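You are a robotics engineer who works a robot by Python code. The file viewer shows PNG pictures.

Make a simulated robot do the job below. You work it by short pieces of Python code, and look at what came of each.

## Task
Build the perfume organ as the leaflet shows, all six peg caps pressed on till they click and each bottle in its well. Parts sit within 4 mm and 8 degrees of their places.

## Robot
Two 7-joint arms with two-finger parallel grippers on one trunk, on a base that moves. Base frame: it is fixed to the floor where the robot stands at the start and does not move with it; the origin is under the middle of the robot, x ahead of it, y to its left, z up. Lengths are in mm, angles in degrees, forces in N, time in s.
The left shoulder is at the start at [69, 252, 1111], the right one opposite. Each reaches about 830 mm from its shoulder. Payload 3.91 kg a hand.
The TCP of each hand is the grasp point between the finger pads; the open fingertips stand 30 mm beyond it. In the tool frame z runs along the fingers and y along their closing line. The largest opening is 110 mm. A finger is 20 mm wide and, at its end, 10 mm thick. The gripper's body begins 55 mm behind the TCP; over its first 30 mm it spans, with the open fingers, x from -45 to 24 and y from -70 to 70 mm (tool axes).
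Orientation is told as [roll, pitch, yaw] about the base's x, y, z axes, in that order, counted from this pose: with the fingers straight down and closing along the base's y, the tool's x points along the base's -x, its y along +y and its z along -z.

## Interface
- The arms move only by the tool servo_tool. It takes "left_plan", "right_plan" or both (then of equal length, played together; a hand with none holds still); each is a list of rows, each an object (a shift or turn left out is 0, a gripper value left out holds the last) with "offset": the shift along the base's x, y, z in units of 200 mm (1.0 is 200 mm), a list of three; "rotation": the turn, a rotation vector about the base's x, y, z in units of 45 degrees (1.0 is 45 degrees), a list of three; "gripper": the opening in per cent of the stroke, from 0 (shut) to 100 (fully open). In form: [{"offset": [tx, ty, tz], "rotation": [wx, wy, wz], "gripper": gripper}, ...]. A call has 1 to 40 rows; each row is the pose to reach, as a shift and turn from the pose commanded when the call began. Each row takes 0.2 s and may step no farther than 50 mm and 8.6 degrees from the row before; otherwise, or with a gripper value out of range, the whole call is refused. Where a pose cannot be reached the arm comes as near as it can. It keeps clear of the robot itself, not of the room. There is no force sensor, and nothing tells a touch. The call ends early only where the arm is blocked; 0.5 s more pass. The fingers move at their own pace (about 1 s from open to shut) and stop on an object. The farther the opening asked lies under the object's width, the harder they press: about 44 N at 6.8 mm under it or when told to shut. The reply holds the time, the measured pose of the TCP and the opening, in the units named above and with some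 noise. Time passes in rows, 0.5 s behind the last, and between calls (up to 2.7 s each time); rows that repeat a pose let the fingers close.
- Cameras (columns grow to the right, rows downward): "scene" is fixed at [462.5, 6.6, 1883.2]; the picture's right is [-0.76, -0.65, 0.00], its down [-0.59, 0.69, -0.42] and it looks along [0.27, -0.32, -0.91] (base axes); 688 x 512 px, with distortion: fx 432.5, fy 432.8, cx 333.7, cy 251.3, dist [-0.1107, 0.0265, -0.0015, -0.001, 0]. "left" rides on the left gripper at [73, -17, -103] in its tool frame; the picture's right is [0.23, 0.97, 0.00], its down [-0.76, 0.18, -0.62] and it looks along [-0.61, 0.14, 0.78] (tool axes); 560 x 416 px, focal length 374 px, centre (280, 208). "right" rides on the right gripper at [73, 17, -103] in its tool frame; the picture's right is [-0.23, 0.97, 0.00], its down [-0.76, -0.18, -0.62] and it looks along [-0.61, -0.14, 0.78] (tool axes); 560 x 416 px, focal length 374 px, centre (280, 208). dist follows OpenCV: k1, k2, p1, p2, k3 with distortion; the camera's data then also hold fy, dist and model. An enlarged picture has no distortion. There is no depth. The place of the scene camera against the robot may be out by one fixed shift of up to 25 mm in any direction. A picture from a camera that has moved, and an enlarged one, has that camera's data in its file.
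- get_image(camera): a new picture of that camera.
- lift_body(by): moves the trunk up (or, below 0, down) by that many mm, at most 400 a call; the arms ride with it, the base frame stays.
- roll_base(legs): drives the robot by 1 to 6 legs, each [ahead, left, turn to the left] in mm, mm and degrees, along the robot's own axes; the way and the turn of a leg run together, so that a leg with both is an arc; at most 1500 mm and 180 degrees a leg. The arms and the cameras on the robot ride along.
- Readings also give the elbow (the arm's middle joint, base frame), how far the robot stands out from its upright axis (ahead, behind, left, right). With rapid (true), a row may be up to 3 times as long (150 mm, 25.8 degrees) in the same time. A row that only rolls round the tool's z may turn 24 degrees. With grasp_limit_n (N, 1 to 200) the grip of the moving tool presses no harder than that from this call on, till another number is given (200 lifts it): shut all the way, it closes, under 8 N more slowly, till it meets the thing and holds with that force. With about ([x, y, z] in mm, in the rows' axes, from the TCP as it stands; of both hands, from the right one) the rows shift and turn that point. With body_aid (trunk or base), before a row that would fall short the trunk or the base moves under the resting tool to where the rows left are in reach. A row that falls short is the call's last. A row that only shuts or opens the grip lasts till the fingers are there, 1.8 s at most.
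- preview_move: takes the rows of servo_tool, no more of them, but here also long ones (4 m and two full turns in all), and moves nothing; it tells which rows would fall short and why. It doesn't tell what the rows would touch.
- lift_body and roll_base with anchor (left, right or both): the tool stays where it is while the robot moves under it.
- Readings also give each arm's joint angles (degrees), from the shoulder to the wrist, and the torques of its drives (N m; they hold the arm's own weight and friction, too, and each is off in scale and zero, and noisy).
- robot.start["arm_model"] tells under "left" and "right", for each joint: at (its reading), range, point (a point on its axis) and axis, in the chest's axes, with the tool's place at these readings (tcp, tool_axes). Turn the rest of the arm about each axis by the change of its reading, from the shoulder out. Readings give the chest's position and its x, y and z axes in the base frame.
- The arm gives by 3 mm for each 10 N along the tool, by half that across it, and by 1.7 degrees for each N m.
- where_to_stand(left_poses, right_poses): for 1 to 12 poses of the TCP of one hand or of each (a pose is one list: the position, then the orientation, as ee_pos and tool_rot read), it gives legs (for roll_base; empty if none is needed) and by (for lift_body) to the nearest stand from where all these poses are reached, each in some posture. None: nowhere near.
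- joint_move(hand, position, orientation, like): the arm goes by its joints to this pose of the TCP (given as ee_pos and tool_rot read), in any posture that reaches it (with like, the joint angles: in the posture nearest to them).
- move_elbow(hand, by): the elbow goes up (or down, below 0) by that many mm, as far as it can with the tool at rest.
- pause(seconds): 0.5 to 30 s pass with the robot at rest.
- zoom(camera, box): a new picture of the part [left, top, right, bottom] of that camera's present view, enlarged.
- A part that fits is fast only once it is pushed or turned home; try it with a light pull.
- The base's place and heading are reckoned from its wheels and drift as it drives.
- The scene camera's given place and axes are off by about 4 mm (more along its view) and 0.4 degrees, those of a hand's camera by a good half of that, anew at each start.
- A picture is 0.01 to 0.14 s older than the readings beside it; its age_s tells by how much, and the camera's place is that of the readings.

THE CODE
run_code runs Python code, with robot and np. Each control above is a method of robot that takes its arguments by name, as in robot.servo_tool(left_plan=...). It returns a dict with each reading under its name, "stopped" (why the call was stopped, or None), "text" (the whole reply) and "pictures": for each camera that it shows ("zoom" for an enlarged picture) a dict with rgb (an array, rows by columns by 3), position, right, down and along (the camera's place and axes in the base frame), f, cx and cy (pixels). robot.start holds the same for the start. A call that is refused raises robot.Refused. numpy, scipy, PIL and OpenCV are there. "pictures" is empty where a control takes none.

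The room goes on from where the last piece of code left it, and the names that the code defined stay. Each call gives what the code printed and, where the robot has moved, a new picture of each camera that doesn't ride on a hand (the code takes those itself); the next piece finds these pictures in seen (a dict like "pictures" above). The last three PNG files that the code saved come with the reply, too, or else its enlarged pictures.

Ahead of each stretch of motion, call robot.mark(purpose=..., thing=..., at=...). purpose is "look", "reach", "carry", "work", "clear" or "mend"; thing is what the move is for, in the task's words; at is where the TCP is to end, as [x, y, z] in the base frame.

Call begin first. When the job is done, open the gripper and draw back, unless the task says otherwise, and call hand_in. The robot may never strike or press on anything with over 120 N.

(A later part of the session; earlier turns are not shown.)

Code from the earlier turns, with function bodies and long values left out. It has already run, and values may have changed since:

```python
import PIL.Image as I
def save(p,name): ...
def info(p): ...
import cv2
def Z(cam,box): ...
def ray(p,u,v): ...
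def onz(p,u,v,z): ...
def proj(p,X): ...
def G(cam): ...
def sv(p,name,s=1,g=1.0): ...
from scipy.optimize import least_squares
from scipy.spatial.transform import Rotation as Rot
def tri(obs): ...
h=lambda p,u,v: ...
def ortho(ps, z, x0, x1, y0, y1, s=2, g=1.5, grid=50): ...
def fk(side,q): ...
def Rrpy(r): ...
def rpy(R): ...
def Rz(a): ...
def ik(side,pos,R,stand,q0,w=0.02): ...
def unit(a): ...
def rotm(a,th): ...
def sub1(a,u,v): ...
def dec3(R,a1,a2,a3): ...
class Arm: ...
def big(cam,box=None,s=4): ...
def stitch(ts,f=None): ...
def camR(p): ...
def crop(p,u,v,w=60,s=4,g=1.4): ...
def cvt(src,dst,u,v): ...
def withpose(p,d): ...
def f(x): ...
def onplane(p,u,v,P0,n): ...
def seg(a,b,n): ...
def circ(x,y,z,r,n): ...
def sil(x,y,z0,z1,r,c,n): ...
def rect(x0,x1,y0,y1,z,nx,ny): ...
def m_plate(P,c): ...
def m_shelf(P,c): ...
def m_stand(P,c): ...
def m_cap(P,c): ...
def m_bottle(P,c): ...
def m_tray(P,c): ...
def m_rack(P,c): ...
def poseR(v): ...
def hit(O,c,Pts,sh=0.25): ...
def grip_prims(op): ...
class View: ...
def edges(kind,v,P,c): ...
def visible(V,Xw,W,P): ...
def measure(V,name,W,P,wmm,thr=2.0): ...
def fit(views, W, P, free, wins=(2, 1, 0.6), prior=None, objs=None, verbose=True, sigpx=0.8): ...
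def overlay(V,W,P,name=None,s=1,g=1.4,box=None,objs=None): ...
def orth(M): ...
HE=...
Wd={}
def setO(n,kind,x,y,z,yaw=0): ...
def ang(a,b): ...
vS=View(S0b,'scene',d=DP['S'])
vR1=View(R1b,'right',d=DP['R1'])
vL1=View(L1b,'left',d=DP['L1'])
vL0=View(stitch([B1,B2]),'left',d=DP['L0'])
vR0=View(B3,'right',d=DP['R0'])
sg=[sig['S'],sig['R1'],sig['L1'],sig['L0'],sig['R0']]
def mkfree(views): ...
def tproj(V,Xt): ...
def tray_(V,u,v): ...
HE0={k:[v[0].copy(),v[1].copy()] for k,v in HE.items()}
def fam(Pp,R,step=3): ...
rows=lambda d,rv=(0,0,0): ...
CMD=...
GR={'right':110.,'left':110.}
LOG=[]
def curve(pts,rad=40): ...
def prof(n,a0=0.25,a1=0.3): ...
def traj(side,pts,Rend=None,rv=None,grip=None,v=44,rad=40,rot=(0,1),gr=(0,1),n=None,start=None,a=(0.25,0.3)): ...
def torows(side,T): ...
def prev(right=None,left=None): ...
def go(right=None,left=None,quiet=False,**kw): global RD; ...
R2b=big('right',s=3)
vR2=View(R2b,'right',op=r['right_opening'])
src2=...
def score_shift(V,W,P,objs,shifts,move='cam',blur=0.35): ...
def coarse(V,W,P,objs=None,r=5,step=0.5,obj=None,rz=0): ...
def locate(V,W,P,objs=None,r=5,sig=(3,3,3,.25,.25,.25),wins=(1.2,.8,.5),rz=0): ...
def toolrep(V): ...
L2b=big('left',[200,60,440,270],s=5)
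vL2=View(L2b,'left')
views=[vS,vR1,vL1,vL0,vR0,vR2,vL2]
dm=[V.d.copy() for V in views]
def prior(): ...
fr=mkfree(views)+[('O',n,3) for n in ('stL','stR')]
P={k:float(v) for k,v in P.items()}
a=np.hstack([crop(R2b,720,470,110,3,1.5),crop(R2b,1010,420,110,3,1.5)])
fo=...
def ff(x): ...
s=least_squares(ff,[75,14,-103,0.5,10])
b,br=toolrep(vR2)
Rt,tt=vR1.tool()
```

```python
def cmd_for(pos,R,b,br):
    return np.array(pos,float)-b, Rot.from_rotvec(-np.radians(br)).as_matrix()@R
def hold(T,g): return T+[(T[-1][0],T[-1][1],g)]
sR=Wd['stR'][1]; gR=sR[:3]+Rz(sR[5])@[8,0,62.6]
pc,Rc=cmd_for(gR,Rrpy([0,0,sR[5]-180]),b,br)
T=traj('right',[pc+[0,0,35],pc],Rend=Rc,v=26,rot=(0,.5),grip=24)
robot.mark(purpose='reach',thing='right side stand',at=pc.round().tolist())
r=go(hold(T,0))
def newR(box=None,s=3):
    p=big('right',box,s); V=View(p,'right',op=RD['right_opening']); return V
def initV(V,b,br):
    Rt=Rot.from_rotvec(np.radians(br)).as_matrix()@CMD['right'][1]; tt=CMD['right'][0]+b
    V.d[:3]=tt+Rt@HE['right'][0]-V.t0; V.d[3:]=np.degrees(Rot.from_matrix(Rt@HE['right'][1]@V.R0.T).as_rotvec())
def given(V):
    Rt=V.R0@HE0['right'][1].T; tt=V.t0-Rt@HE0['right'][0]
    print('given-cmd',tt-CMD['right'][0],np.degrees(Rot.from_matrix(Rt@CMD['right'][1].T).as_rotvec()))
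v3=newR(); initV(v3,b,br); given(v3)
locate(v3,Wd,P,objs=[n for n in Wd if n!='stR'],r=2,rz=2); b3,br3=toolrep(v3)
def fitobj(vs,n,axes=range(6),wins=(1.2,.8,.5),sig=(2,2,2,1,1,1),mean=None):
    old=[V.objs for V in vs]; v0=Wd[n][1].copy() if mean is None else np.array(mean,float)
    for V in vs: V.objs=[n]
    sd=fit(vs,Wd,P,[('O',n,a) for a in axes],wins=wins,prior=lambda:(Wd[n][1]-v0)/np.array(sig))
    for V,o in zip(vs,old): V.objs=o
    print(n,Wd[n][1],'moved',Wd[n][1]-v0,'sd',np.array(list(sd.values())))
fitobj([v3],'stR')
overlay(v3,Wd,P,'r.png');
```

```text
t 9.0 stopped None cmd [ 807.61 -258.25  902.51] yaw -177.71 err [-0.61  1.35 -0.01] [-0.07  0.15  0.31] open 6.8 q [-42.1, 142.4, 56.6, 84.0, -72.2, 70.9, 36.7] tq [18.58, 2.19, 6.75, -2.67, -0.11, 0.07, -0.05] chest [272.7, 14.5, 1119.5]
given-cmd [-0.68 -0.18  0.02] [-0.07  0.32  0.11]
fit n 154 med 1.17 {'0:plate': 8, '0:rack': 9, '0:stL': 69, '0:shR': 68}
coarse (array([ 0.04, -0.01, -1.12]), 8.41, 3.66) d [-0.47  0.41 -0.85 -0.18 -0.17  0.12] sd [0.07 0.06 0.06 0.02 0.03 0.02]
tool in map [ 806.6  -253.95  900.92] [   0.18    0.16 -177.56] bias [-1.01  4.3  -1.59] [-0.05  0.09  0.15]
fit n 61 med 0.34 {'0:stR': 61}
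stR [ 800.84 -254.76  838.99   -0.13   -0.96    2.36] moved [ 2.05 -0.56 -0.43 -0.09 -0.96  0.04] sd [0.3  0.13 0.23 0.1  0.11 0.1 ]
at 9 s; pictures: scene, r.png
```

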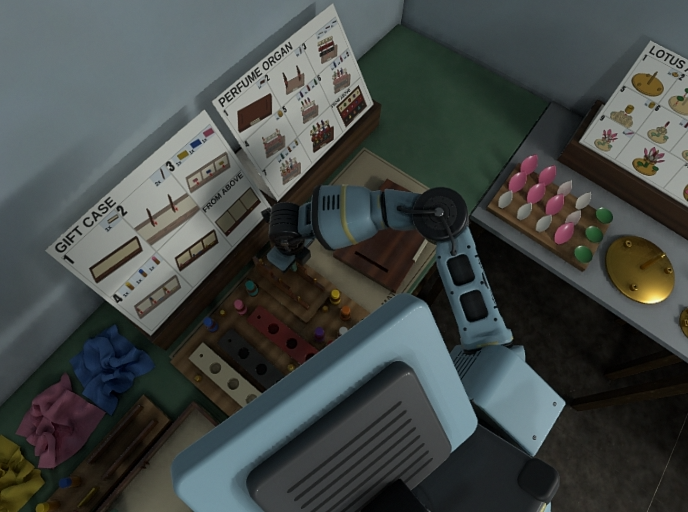

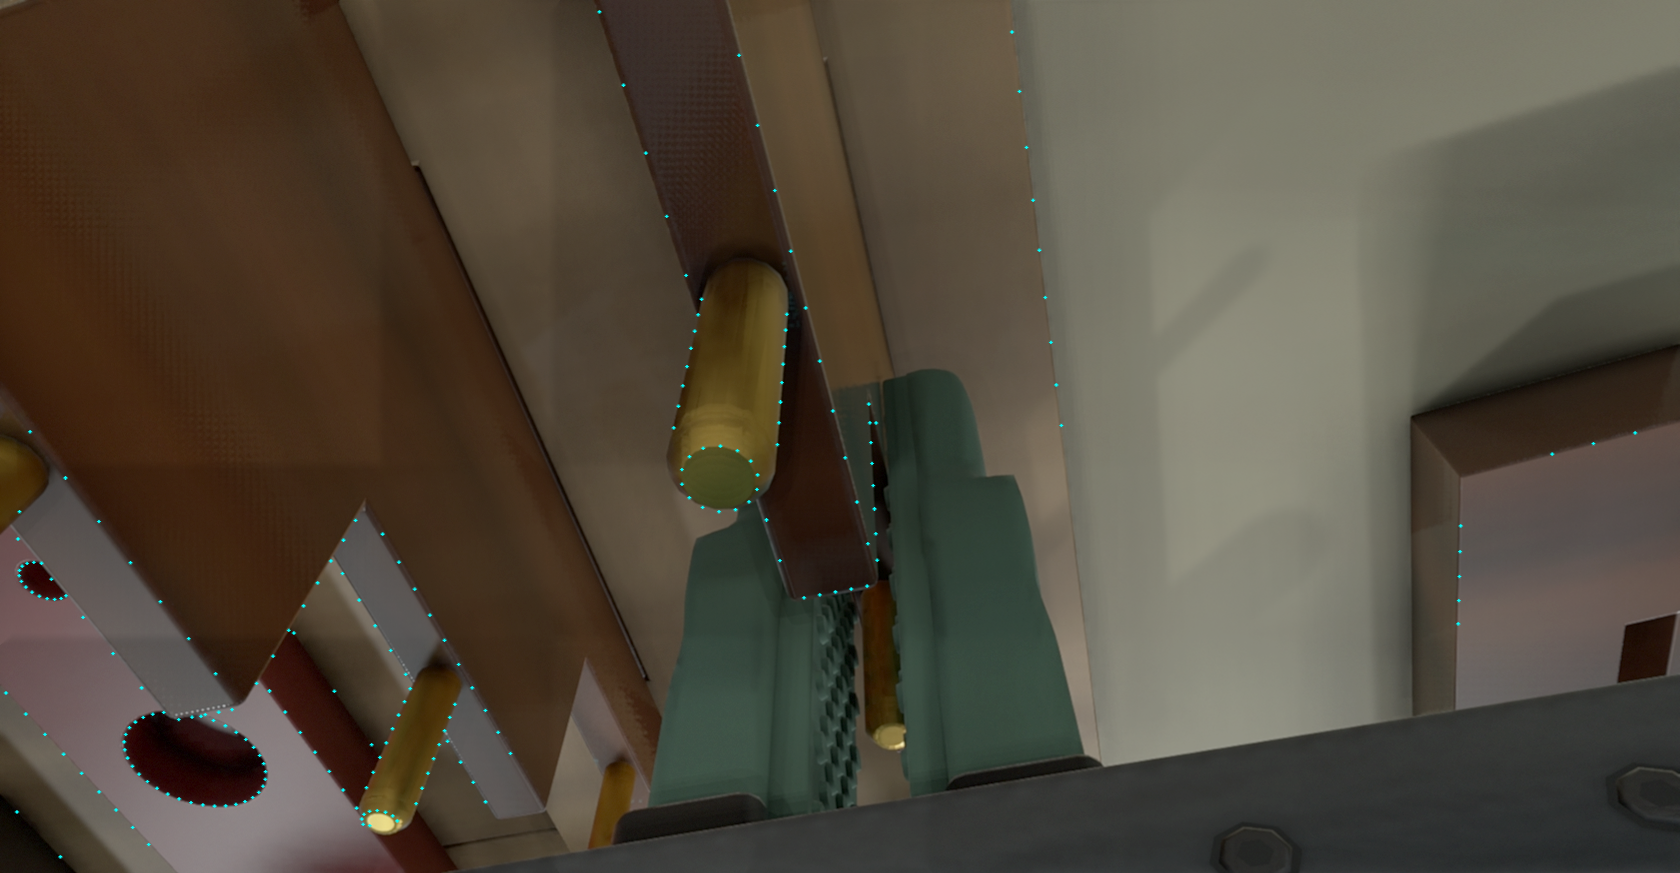

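```python
Wd['stR']=('stand',np.array([798.79,-254.21,839.43,0,0,2.32]))
def rel(V,n):
    Rt,tt=V.tool(); v=Wd[n][1]; return Rt.T@(v[:3]-tt), Rt.T@poseR(v)
def plate_pt(x,y,z=0):
    v=Wd['plate'][1]; return v[:3]+Rz(v[5])@[x,y,z]
def tool_for(pos,Ro,rl):
    Rt=Ro@rl[1].T; return np.array(pos)-Rt@rl[0],Rt
def place_obj(n,Rt,tt,rl):
    Wd[n][1][:3]=tt+Rt@rl[0]; Wd[n][1][3:]=Rot.from_matrix(Rt@rl[1]).as_euler('xyz',degrees=True)
RL=rel(v3,'stR'); print(RL)
b,br=b3,br3
tt,Rt=tool_for(plate_pt(P['sx'],-P['hy'],22),Rz(Wd['plate'][1][5]),RL)
pc,Rc=cmd_for(tt,Rt,b,br); p0=CMD['right'][0]
T=traj('right',[p0+[0,0,62],[p0[0]-10,-340,p0[2]+64],pc+[0,0,42],pc],Rend=Rc,rot=(0.2,0.8),rad=[38,60,34],a=(0.3,0.35))
for t_ in T: print(t_[0])
prev(T)
```

```text
(array([-7.99, -0.27, 61.47]), array([[ 1.,  0.,  0.],
       [ 0., -1.,  0.],
       [ 0., -0., -1.]]))
[ 807.61 -258.25  911.14]
[ 807.6  -258.37  930.1 ]
[ 806.3  -269.    956.52]
[ 801.66 -306.2   965.68]
[ 793.17 -348.71  966.44]
[ 781.45 -390.46  966.92]
[ 768.27 -431.78  967.26]
[ 755.06 -473.08  967.59]
[ 741.86 -514.39  967.93]
[ 729.   -554.61  968.26]
[ 718.54 -587.32  967.02]
[ 712.87 -605.04  951.01]
[ 712.05 -607.6   934.58]
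[ 712.05 -607.6   926.69]
preview 14 rows: every row is in reach
at 9 s; pictures: scene
```

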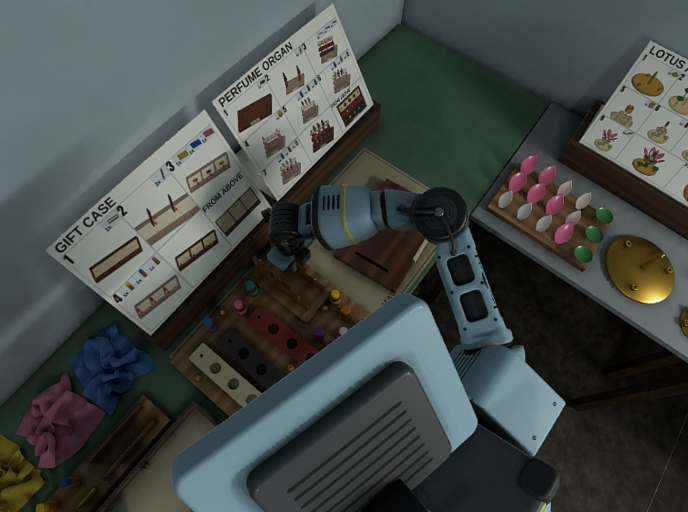

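```python
robot.mark(purpose='carry',thing='right side stand',at=(pc-[0,0,22]).round().tolist())
r=go(T)
def boxfor(cam,pts,m=6):
    p=G(cam); uv=proj(p,pts); return [uv[:,0].min()-m,uv[:,1].min()-m,uv[:,0].max()+m,uv[:,1].max()+m]
def platebox(z1=130):
    return [plate_pt(x,y,z) for x in (-97,97) for y in (-142,142) for z in (-5,z1)]
def newL(pts=None,s=6):
    p=big('left',boxfor('left',platebox() if pts is None else pts,2),s); V=View(p,'left')
    R,t=vL2.Rt(); V.d[:3]=t-V.t0; V.d[3:]=np.degrees(Rot.from_matrix(R@V.R0.T).as_rotvec()); return V
def newS(pts=None,s=5.9):
    p=big('scene',boxfor('scene',np.array(platebox() if pts is None else pts)+[0,0,15],3),s); return View(p,'scene',d=vS.d)
v4=newR(); initV(v4,b,br); given(v4)
P['tenon']=1
place_obj('stR',*v4.tool(),RL)
l4=newL(); s4=newS()
for V in (l4,s4): V.occ=[(*v4.tool(),7)]
overlay(v4,Wd,P,'r.png'); overlay(l4,Wd,P,'l.png',s=1.5); overlay(s4,Wd,P,'s.png');
```

```text
t 12.2 stopped None cmd [ 712.05 -607.6   926.69] yaw -172.72 err [-2.35 -0.8   1.31] [0.04 0.06 0.22] open 6.7 q [-31.6, 107.7, 50.2, 69.9, -77.9, 82.0, -13.5] tq [12.16, 9.34, 6.81, -1.58, 0.03, -0.1, -0.02] chest [272.7, 14.3, 1119.1]
given-cmd [-2.15 -0.96  1.  ] [0.06 0.11 0.13]
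at 12 s; pictures: scene, r.png, l.png, s.png
```

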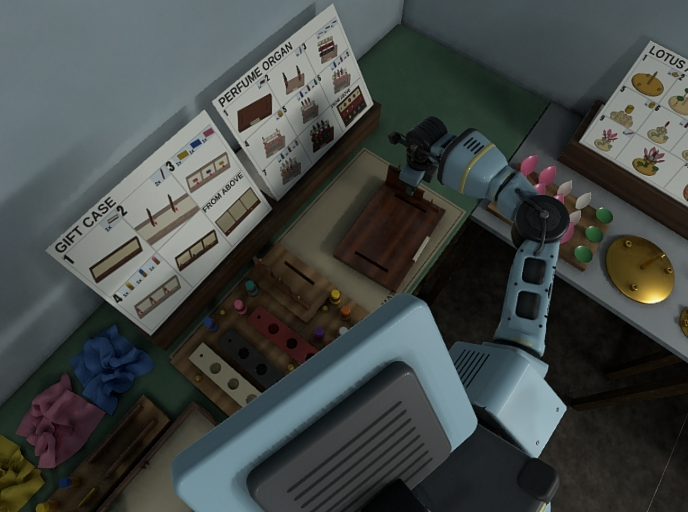

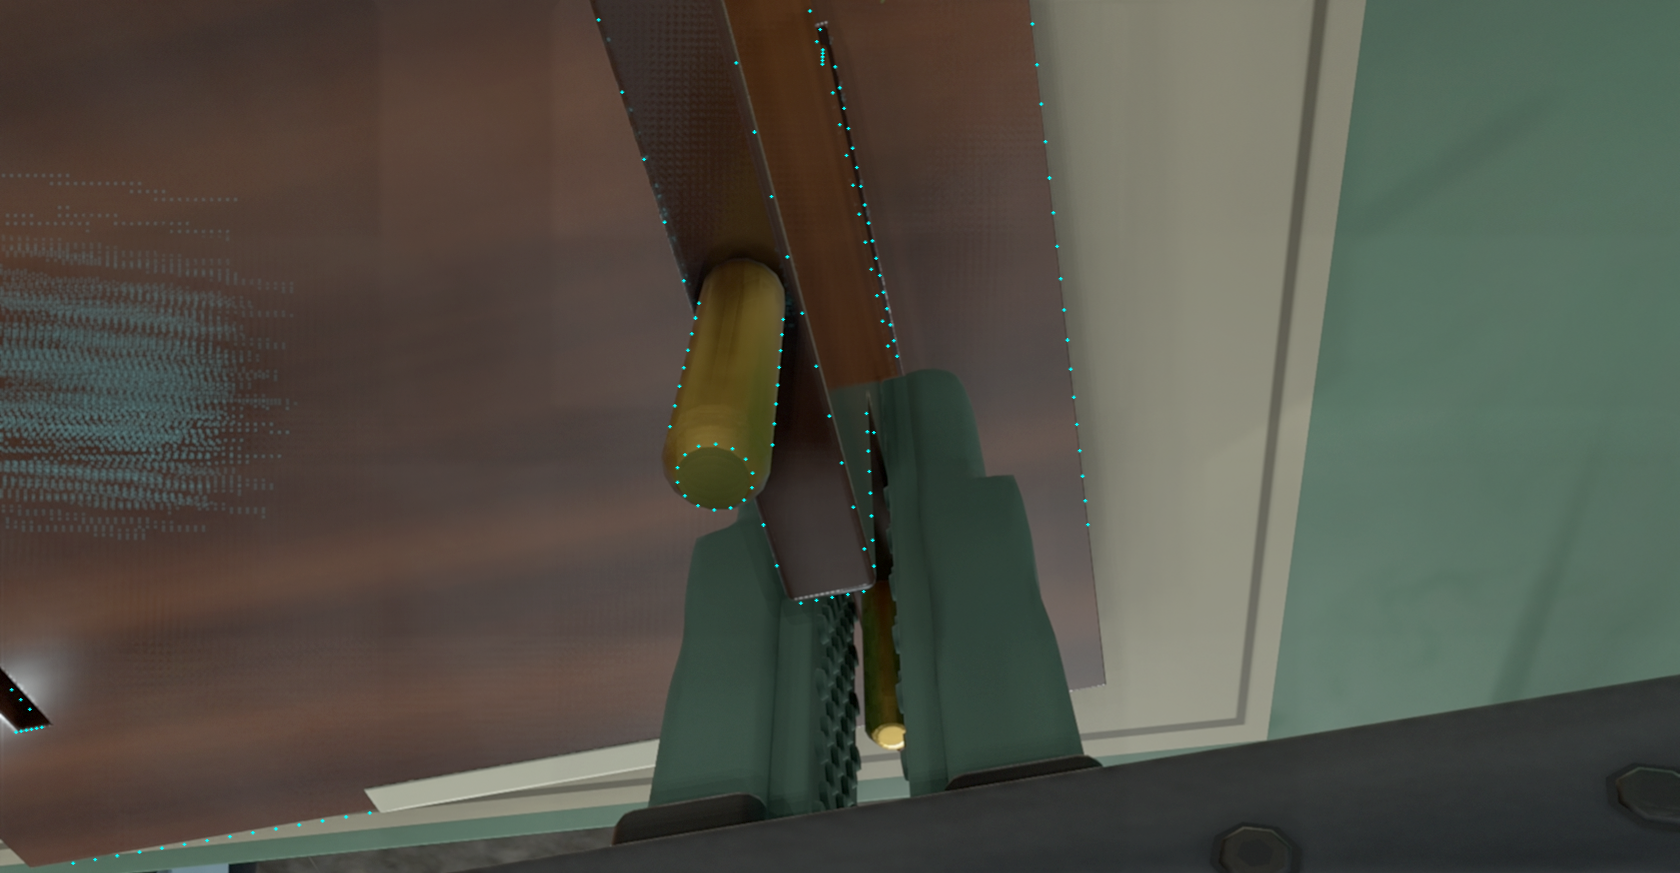

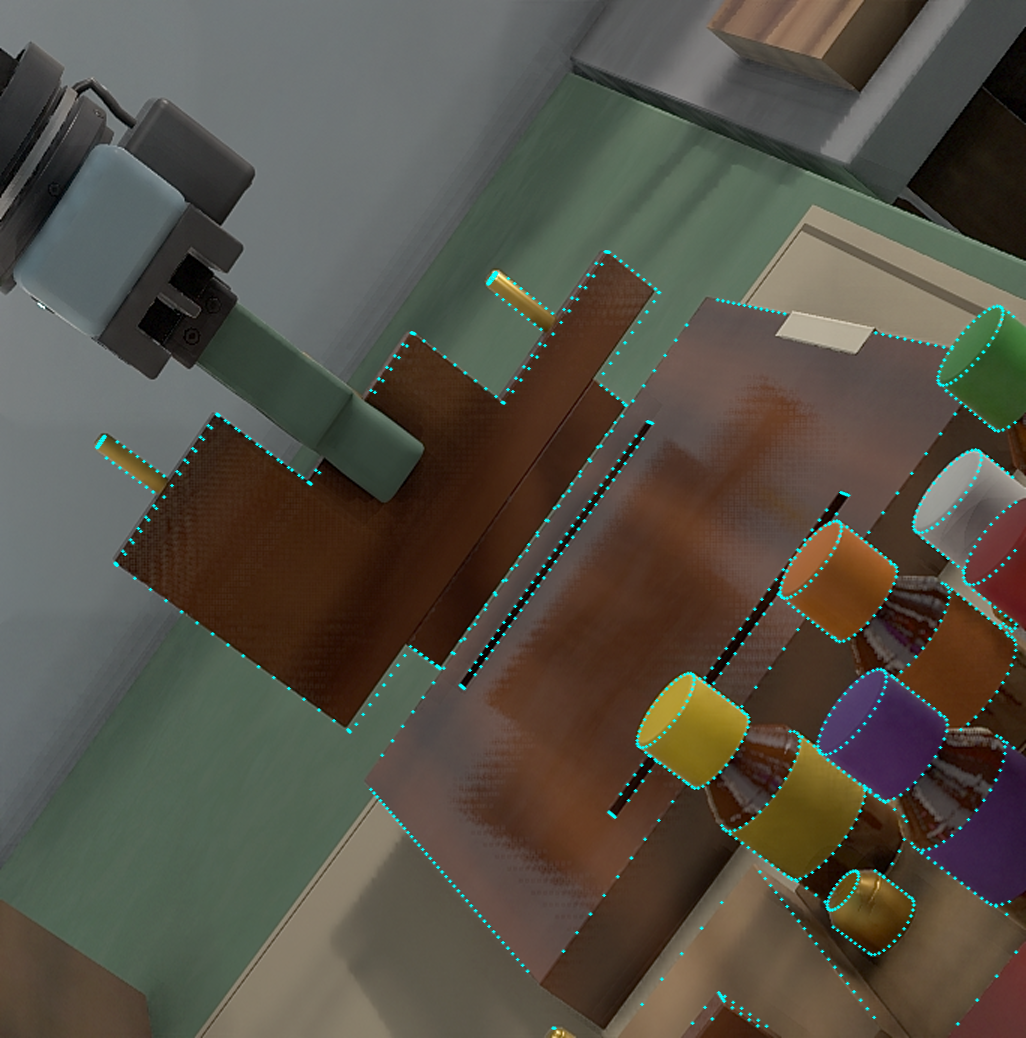

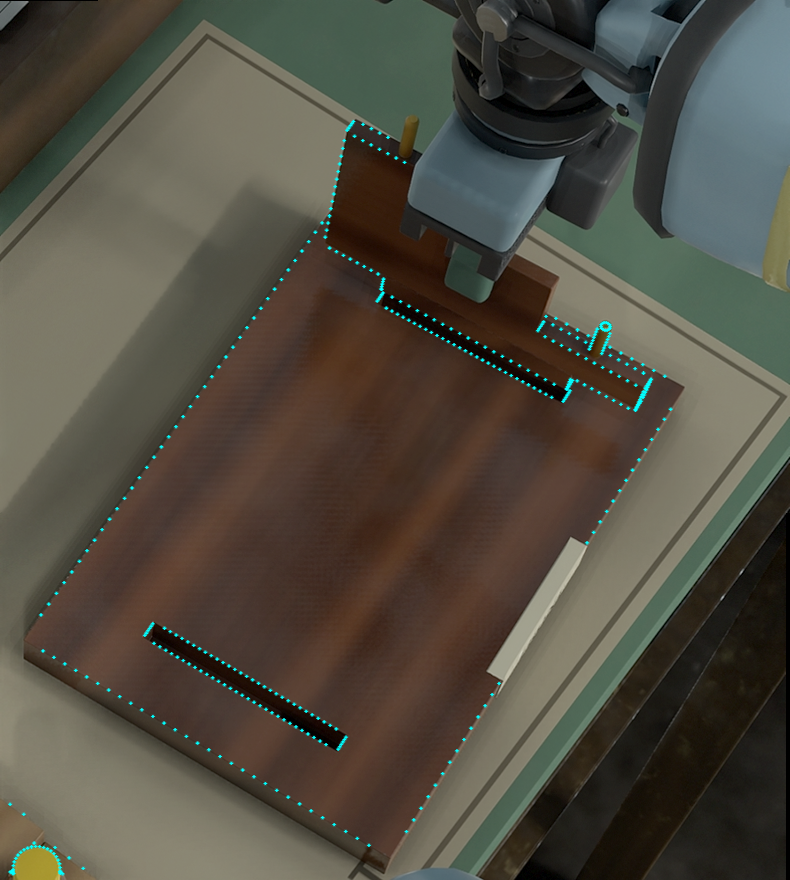

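```python
def joint(vs,held,extra=(),objs=None,wins=(1.5,1.0,.6),hsig=(3,3,3,1,1,1),axes=range(6),xprior=None):
    d0=[V.d.copy() for V in vs]; v0={n:Wd[n][1].copy() for n in held}
    vsig={'right':np.array([2,2,2,.2,.2,.2]),'left':np.array([1,1,1,.1,.1,.1]),'scene':np.array([.2,.2,.2,.02,.02,.02])}
    fr=[('V',i,a) for i in range(len(vs)) for a in range(6)]+[('O',n,a) for n in held for a in axes]+list(extra)
    def pr():
        r=[(V.d-d)/vsig[V.cam] for V,d in zip(vs,d0)]+[(Wd[n][1]-v0[n])/np.array(hsig) for n in held]
        if xprior: r.append(np.array(xprior()))
        return np.concatenate(r)
    sd=fit(vs,Wd,P,fr,wins=wins,prior=pr,objs=objs)
    for V,d in zip(vs,d0): print(V.cam,'moved',V.d-d)
    for n in held: print(n,Wd[n][1],'moved',Wd[n][1]-v0[n],'sd',np.array([sd[('O',n,a)] for a in axes]))
def inplate(n):
    v=Wd['plate'][1]; o=Wd[n][1]; R=Rz(v[5]).T
    return np.r_[R@(o[:3]-v[:3]),Rot.from_matrix(R@poseR(o)).as_euler('xyz',degrees=True)]
joint([v4,l4,s4],['stR'],extra=[('P','tl'),('P','td'),('P','sh')],wins=(2,1.2,.7,.5))
print(P['tl'],P['td'],P['sh'],inplate('stR')); b4,br4=toolrep(v4); print(rel(v4,'stR'))
overlay(v4,Wd,P,'r.png'); overlay(l4,Wd,P,'l.png',s=3,box=[40,130,500,520]); overlay(s4,Wd,P,'s.png',s=3,box=[300,90,720,460]);
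```

```text
fit n 1668 med 0.35 
right moved [-0.18 -0.37  1.16  0.06  0.02 -0.19]
left moved [-0.03 -0.13  0.    0.01 -0.03 -0.  ]
scene moved [ 0.05 -0.    0.06 -0.   -0.   -0.01]
stR [ 703.46 -604.8   865.07   -0.21   -0.19    7.35] moved [ 0.18 -0.56  1.46 -0.21 -0.19  0.04] sd [0.05 0.06 0.09 0.07 0.04 0.06]
99.18540656239297 13.476330783015705 19.499658634687275 [  -0.1  -105.09   23.46   -0.21   -0.19    0.04]
tool in map [ 710.83 -603.31  926.3 ] [   0.12    0.15 -172.76] bias [-1.22  4.29 -0.39] [ 0.01  0.11 -0.04]
(array([-7.66,  0.42, 61.21]), array([[ 1., -0., -0.],
       [-0., -1., -0.],
       [-0.,  0., -1.]]))
at 12 s; pictures: r.png, l.png, s.png
```

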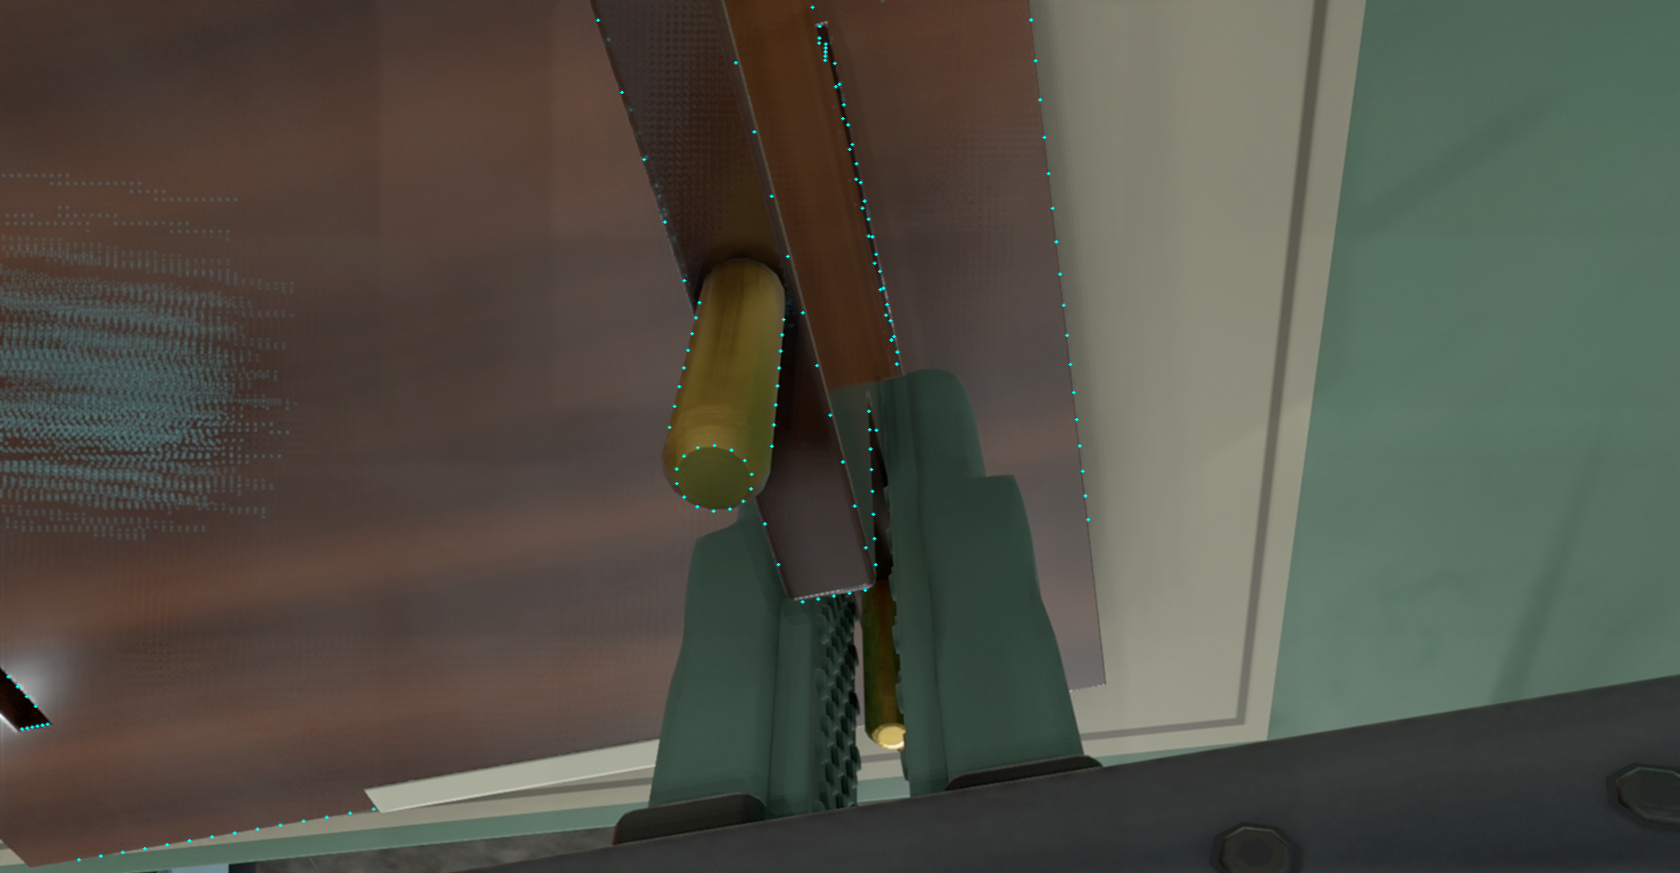

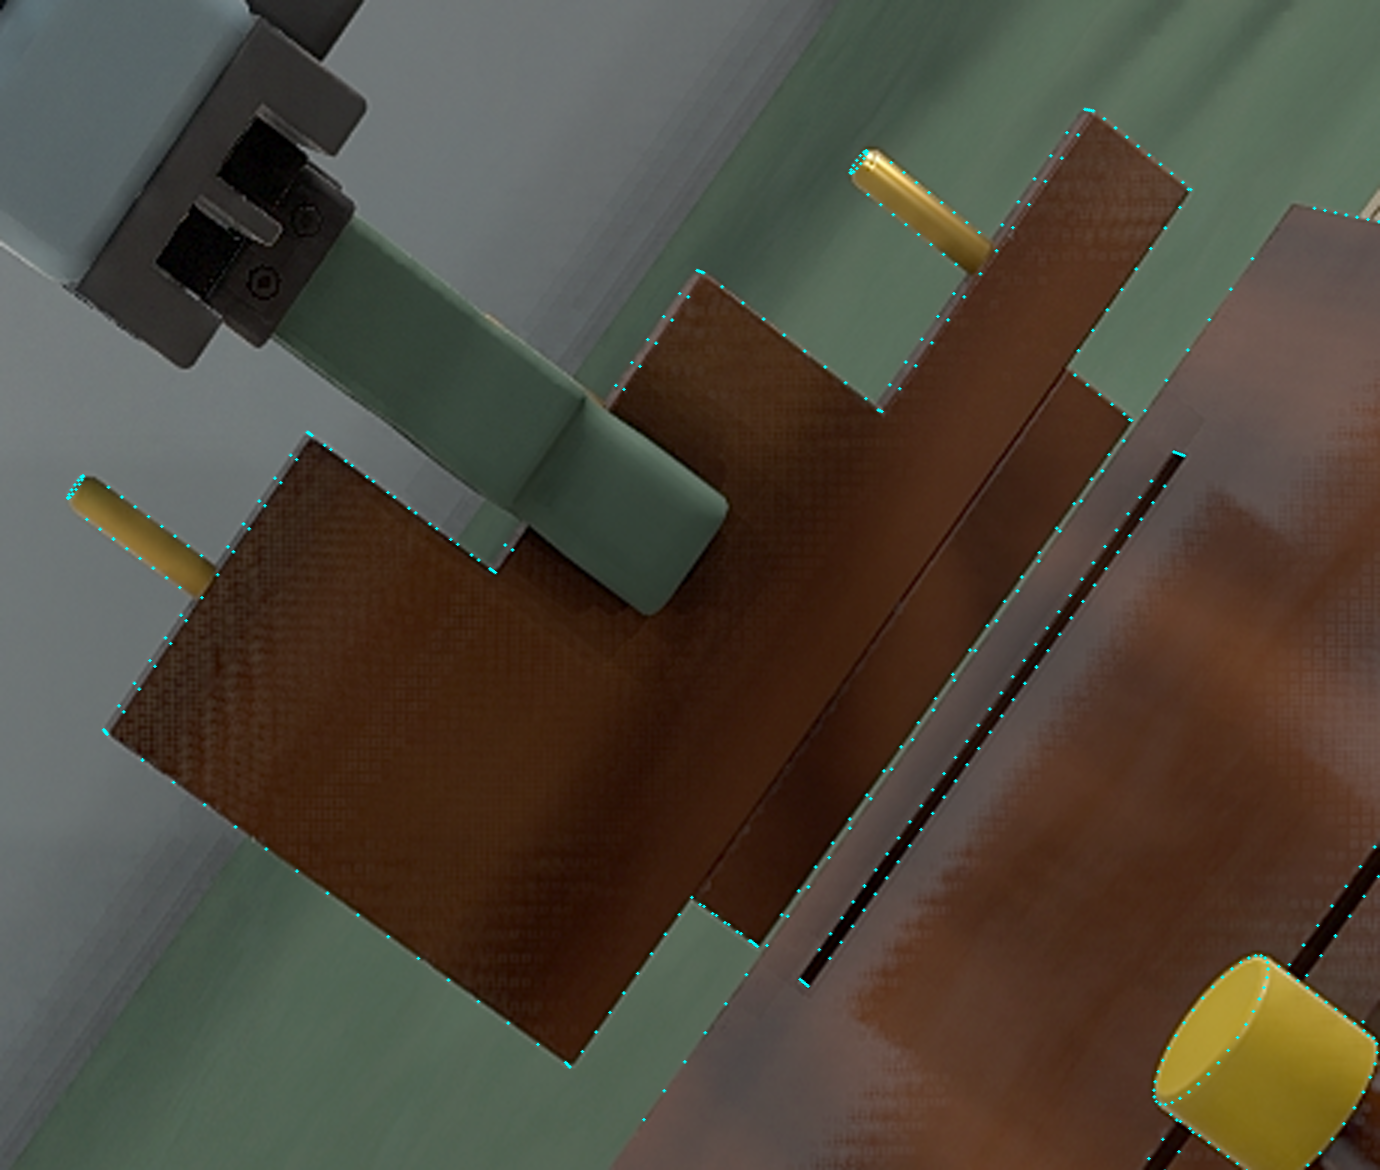

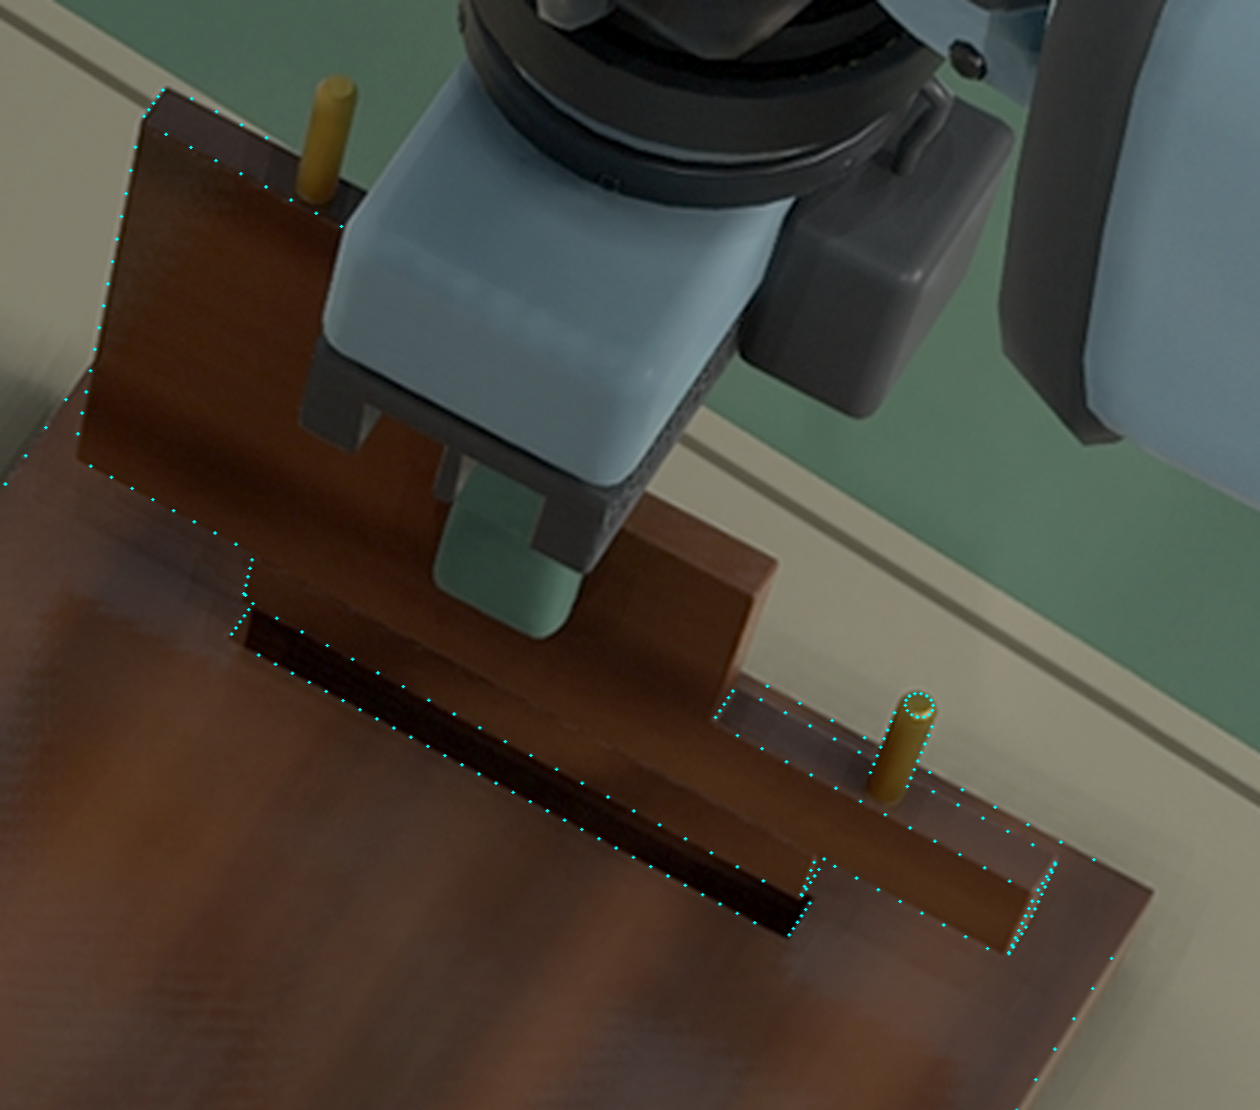

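```python
def aim(n,V,pos,Ro):
    # command pose that brings held object n (as fitted, seen with view V) to pos/Ro
    v=Wd[n][1]; dR=Ro@poseR(v).T; Rt,tt=V.tool()
    tt2=np.array(pos)+dR@(tt-v[:3])
    return CMD['right'][0]+(tt2-tt), dR@CMD['right'][1]
def line(p,R,zs,g=None):
    return [(p+[0,0,z],R,GR['right'] if g is None else g) for z in zs]
RL=rel(v4,'stR'); b,br=b4,br4
Rp=Rz(Wd['plate'][1][5])
pc,Rc=aim('stR',v4,plate_pt(-0.1,-P['hy'],0),Rp); print(pc-CMD['right'][0])
r=go(line(pc,Rc,[19,15.5,12.5,9.5]))
def look(n,RL,scene=True,**k):
    v=newR(); initV(v,b,br); given(v); place_obj(n,*v.tool(),RL)
    vs=[v,newL()]+([newS()] if scene else [])
    for V in vs[1:]: V.occ=[(*v.tool(),v.op)]
    joint(vs,[n],**k); print('in plate',inplate(n)); return vs
vs=look('stR',RL); b5,br5=toolrep(vs[0]); print(rel(vs[0],'stR')[0])
overlay(vs[1],Wd,P,'l.png',s=3,box=[40,130,500,520]); sv(vs[0].p,'r.png',1,1.5)
```

```text
[  0.16   0.37 -23.49]
t 13.4 stopped None cmd [ 712.21 -607.24  912.7 ] yaw -172.76 err [-1.51 -0.56 -0.4 ] [-0.16 -0.06  0.06] open 6.7 q [-33.2, 108.0, 49.4, 69.9, -77.3, 79.8, -13.2] tq [12.23, 9.51, 7.0, -1.12, 0.11, -0.27, 0.0] chest [272.7, 14.3, 1119.1]
given-cmd [-2.72 -0.16 -0.69] [-0.16 -0.09 -0.  ]
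fit n 1492 med 0.37 
right moved [ 0.32  0.45 -1.25 -0.1   0.14  0.06]
left moved [ 0.03 -0.38 -0.31 -0.   -0.04 -0.02]
scene moved [ 0.01  0.07  0.13 -0.01 -0.   -0.01]
stR [ 703.88 -604.17  850.06   -0.11   -0.09    7.39] moved [ 0.5   0.06 -1.05 -0.11 -0.09  0.08] sd [0.06 0.08 0.07 0.09 0.04 0.06]
in plate [   0.4  -104.52    8.45   -0.11   -0.09    0.08]
tool in map [ 711.05 -602.76  911.24] [  -0.01   -0.2  -172.74] bias [-1.16  4.48 -1.46] [-0.09  0.25  0.02]
[-7.07  0.5  61.2 ]
at 13 s; pictures: scene, l.png, r.png
```

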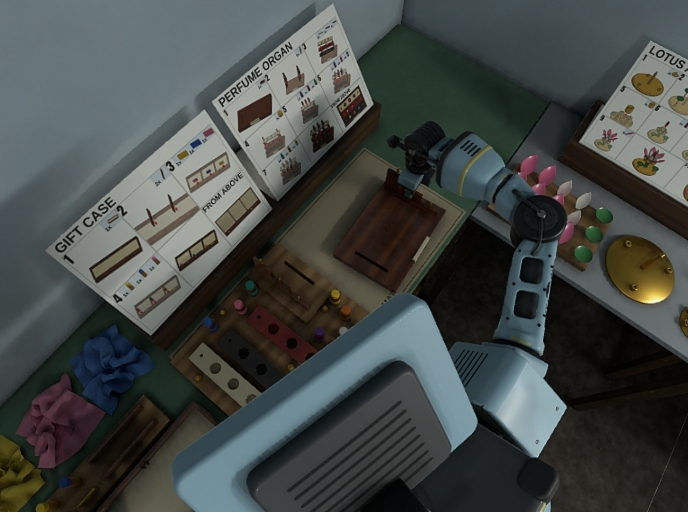

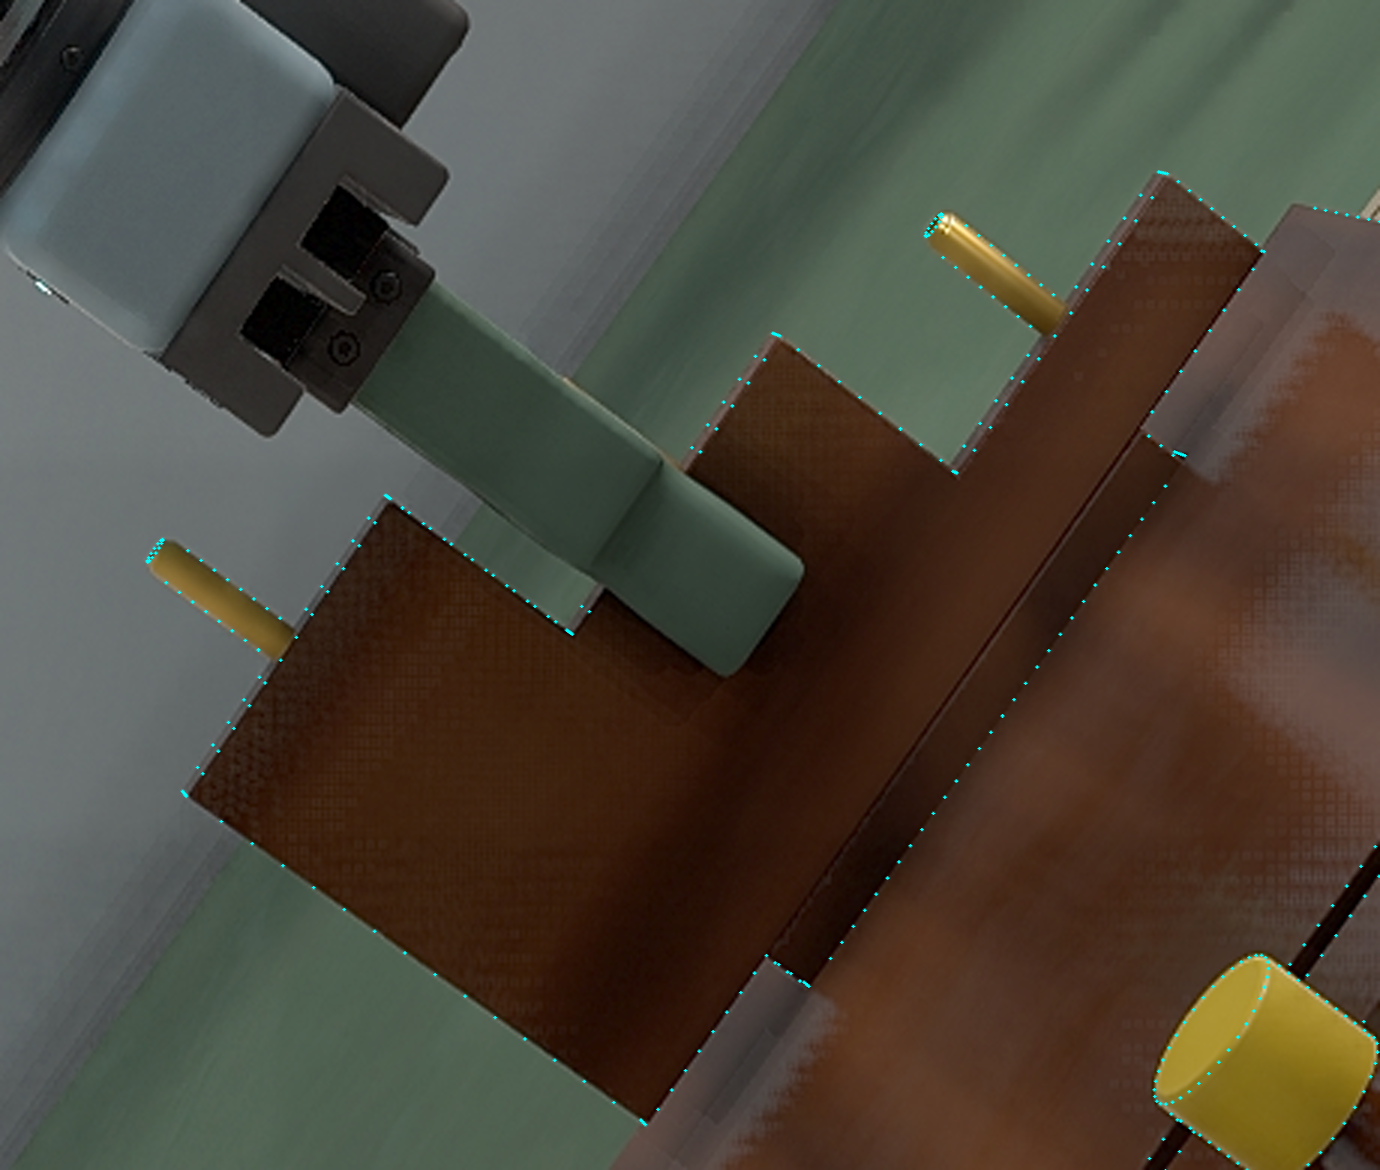

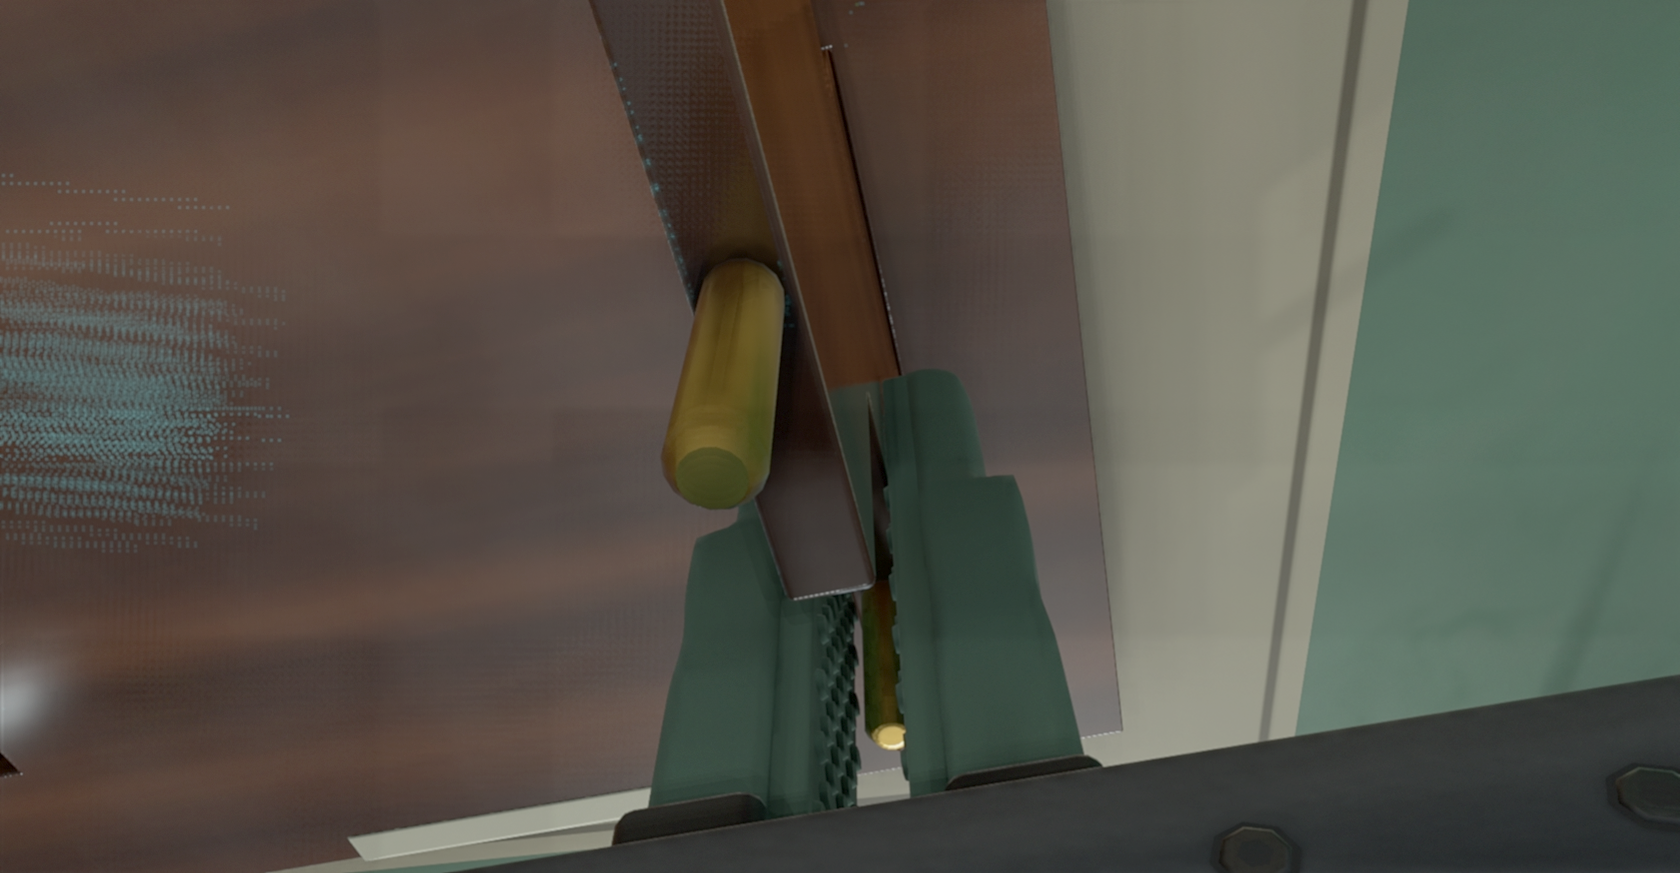

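```python
b,br=b5,br5
pc=CMD['right'][0]+[-0.3,0,-8.45]; Rc=CMD['right'][1]
r=go(line(pc,Rc,[4.5,1,-1.8]))
vs=look('stR',RL); toolrep(vs[0])
overlay(vs[1],Wd,P,'l.png',s=3,box=[40,130,500,520]);
```

```text
t 14.1 stopped None cmd [ 711.91 -607.24  902.45] yaw -172.76 err [-0.81 -1.26  1.85] [-0.14 -0.16  0.06] open 6.7 q [-34.1, 108.1, 49.0, 69.9, -77.0, 78.4, -13.4] tq [11.87, 8.82, 6.55, -1.45, 0.25, -0.22, -0.11] chest [272.6, 14.4, 1119.1]
given-cmd [-0.53 -0.49  1.6 ] [-0.13 -0.14 -0.01]
fit n 1409 med 0.4 
right moved [ 0.19 -0.33  1.66  0.14  0.04  0.05]
left moved [ 0.12 -0.11 -0.18 -0.   -0.03 -0.03]
scene moved [ 0.06 -0.03 -0.01 -0.   -0.01 -0.02]
stR [ 703.98 -604.18  841.4    -0.     -0.24    7.47] moved [ 0.98 -0.02  1.59  0.08 -0.39  0.1 ] sd [0.07 0.11 0.1  0.14 0.05 0.08]
in plate [   0.49 -104.54   -0.2    -0.     -0.24    0.16]
tool in map [ 710.86 -602.89  902.72] [  -0.15   -0.22 -172.69] bias [-1.05  4.35  0.27] [0.05 0.29 0.07]
at 14 s; pictures: scene, l.png
```

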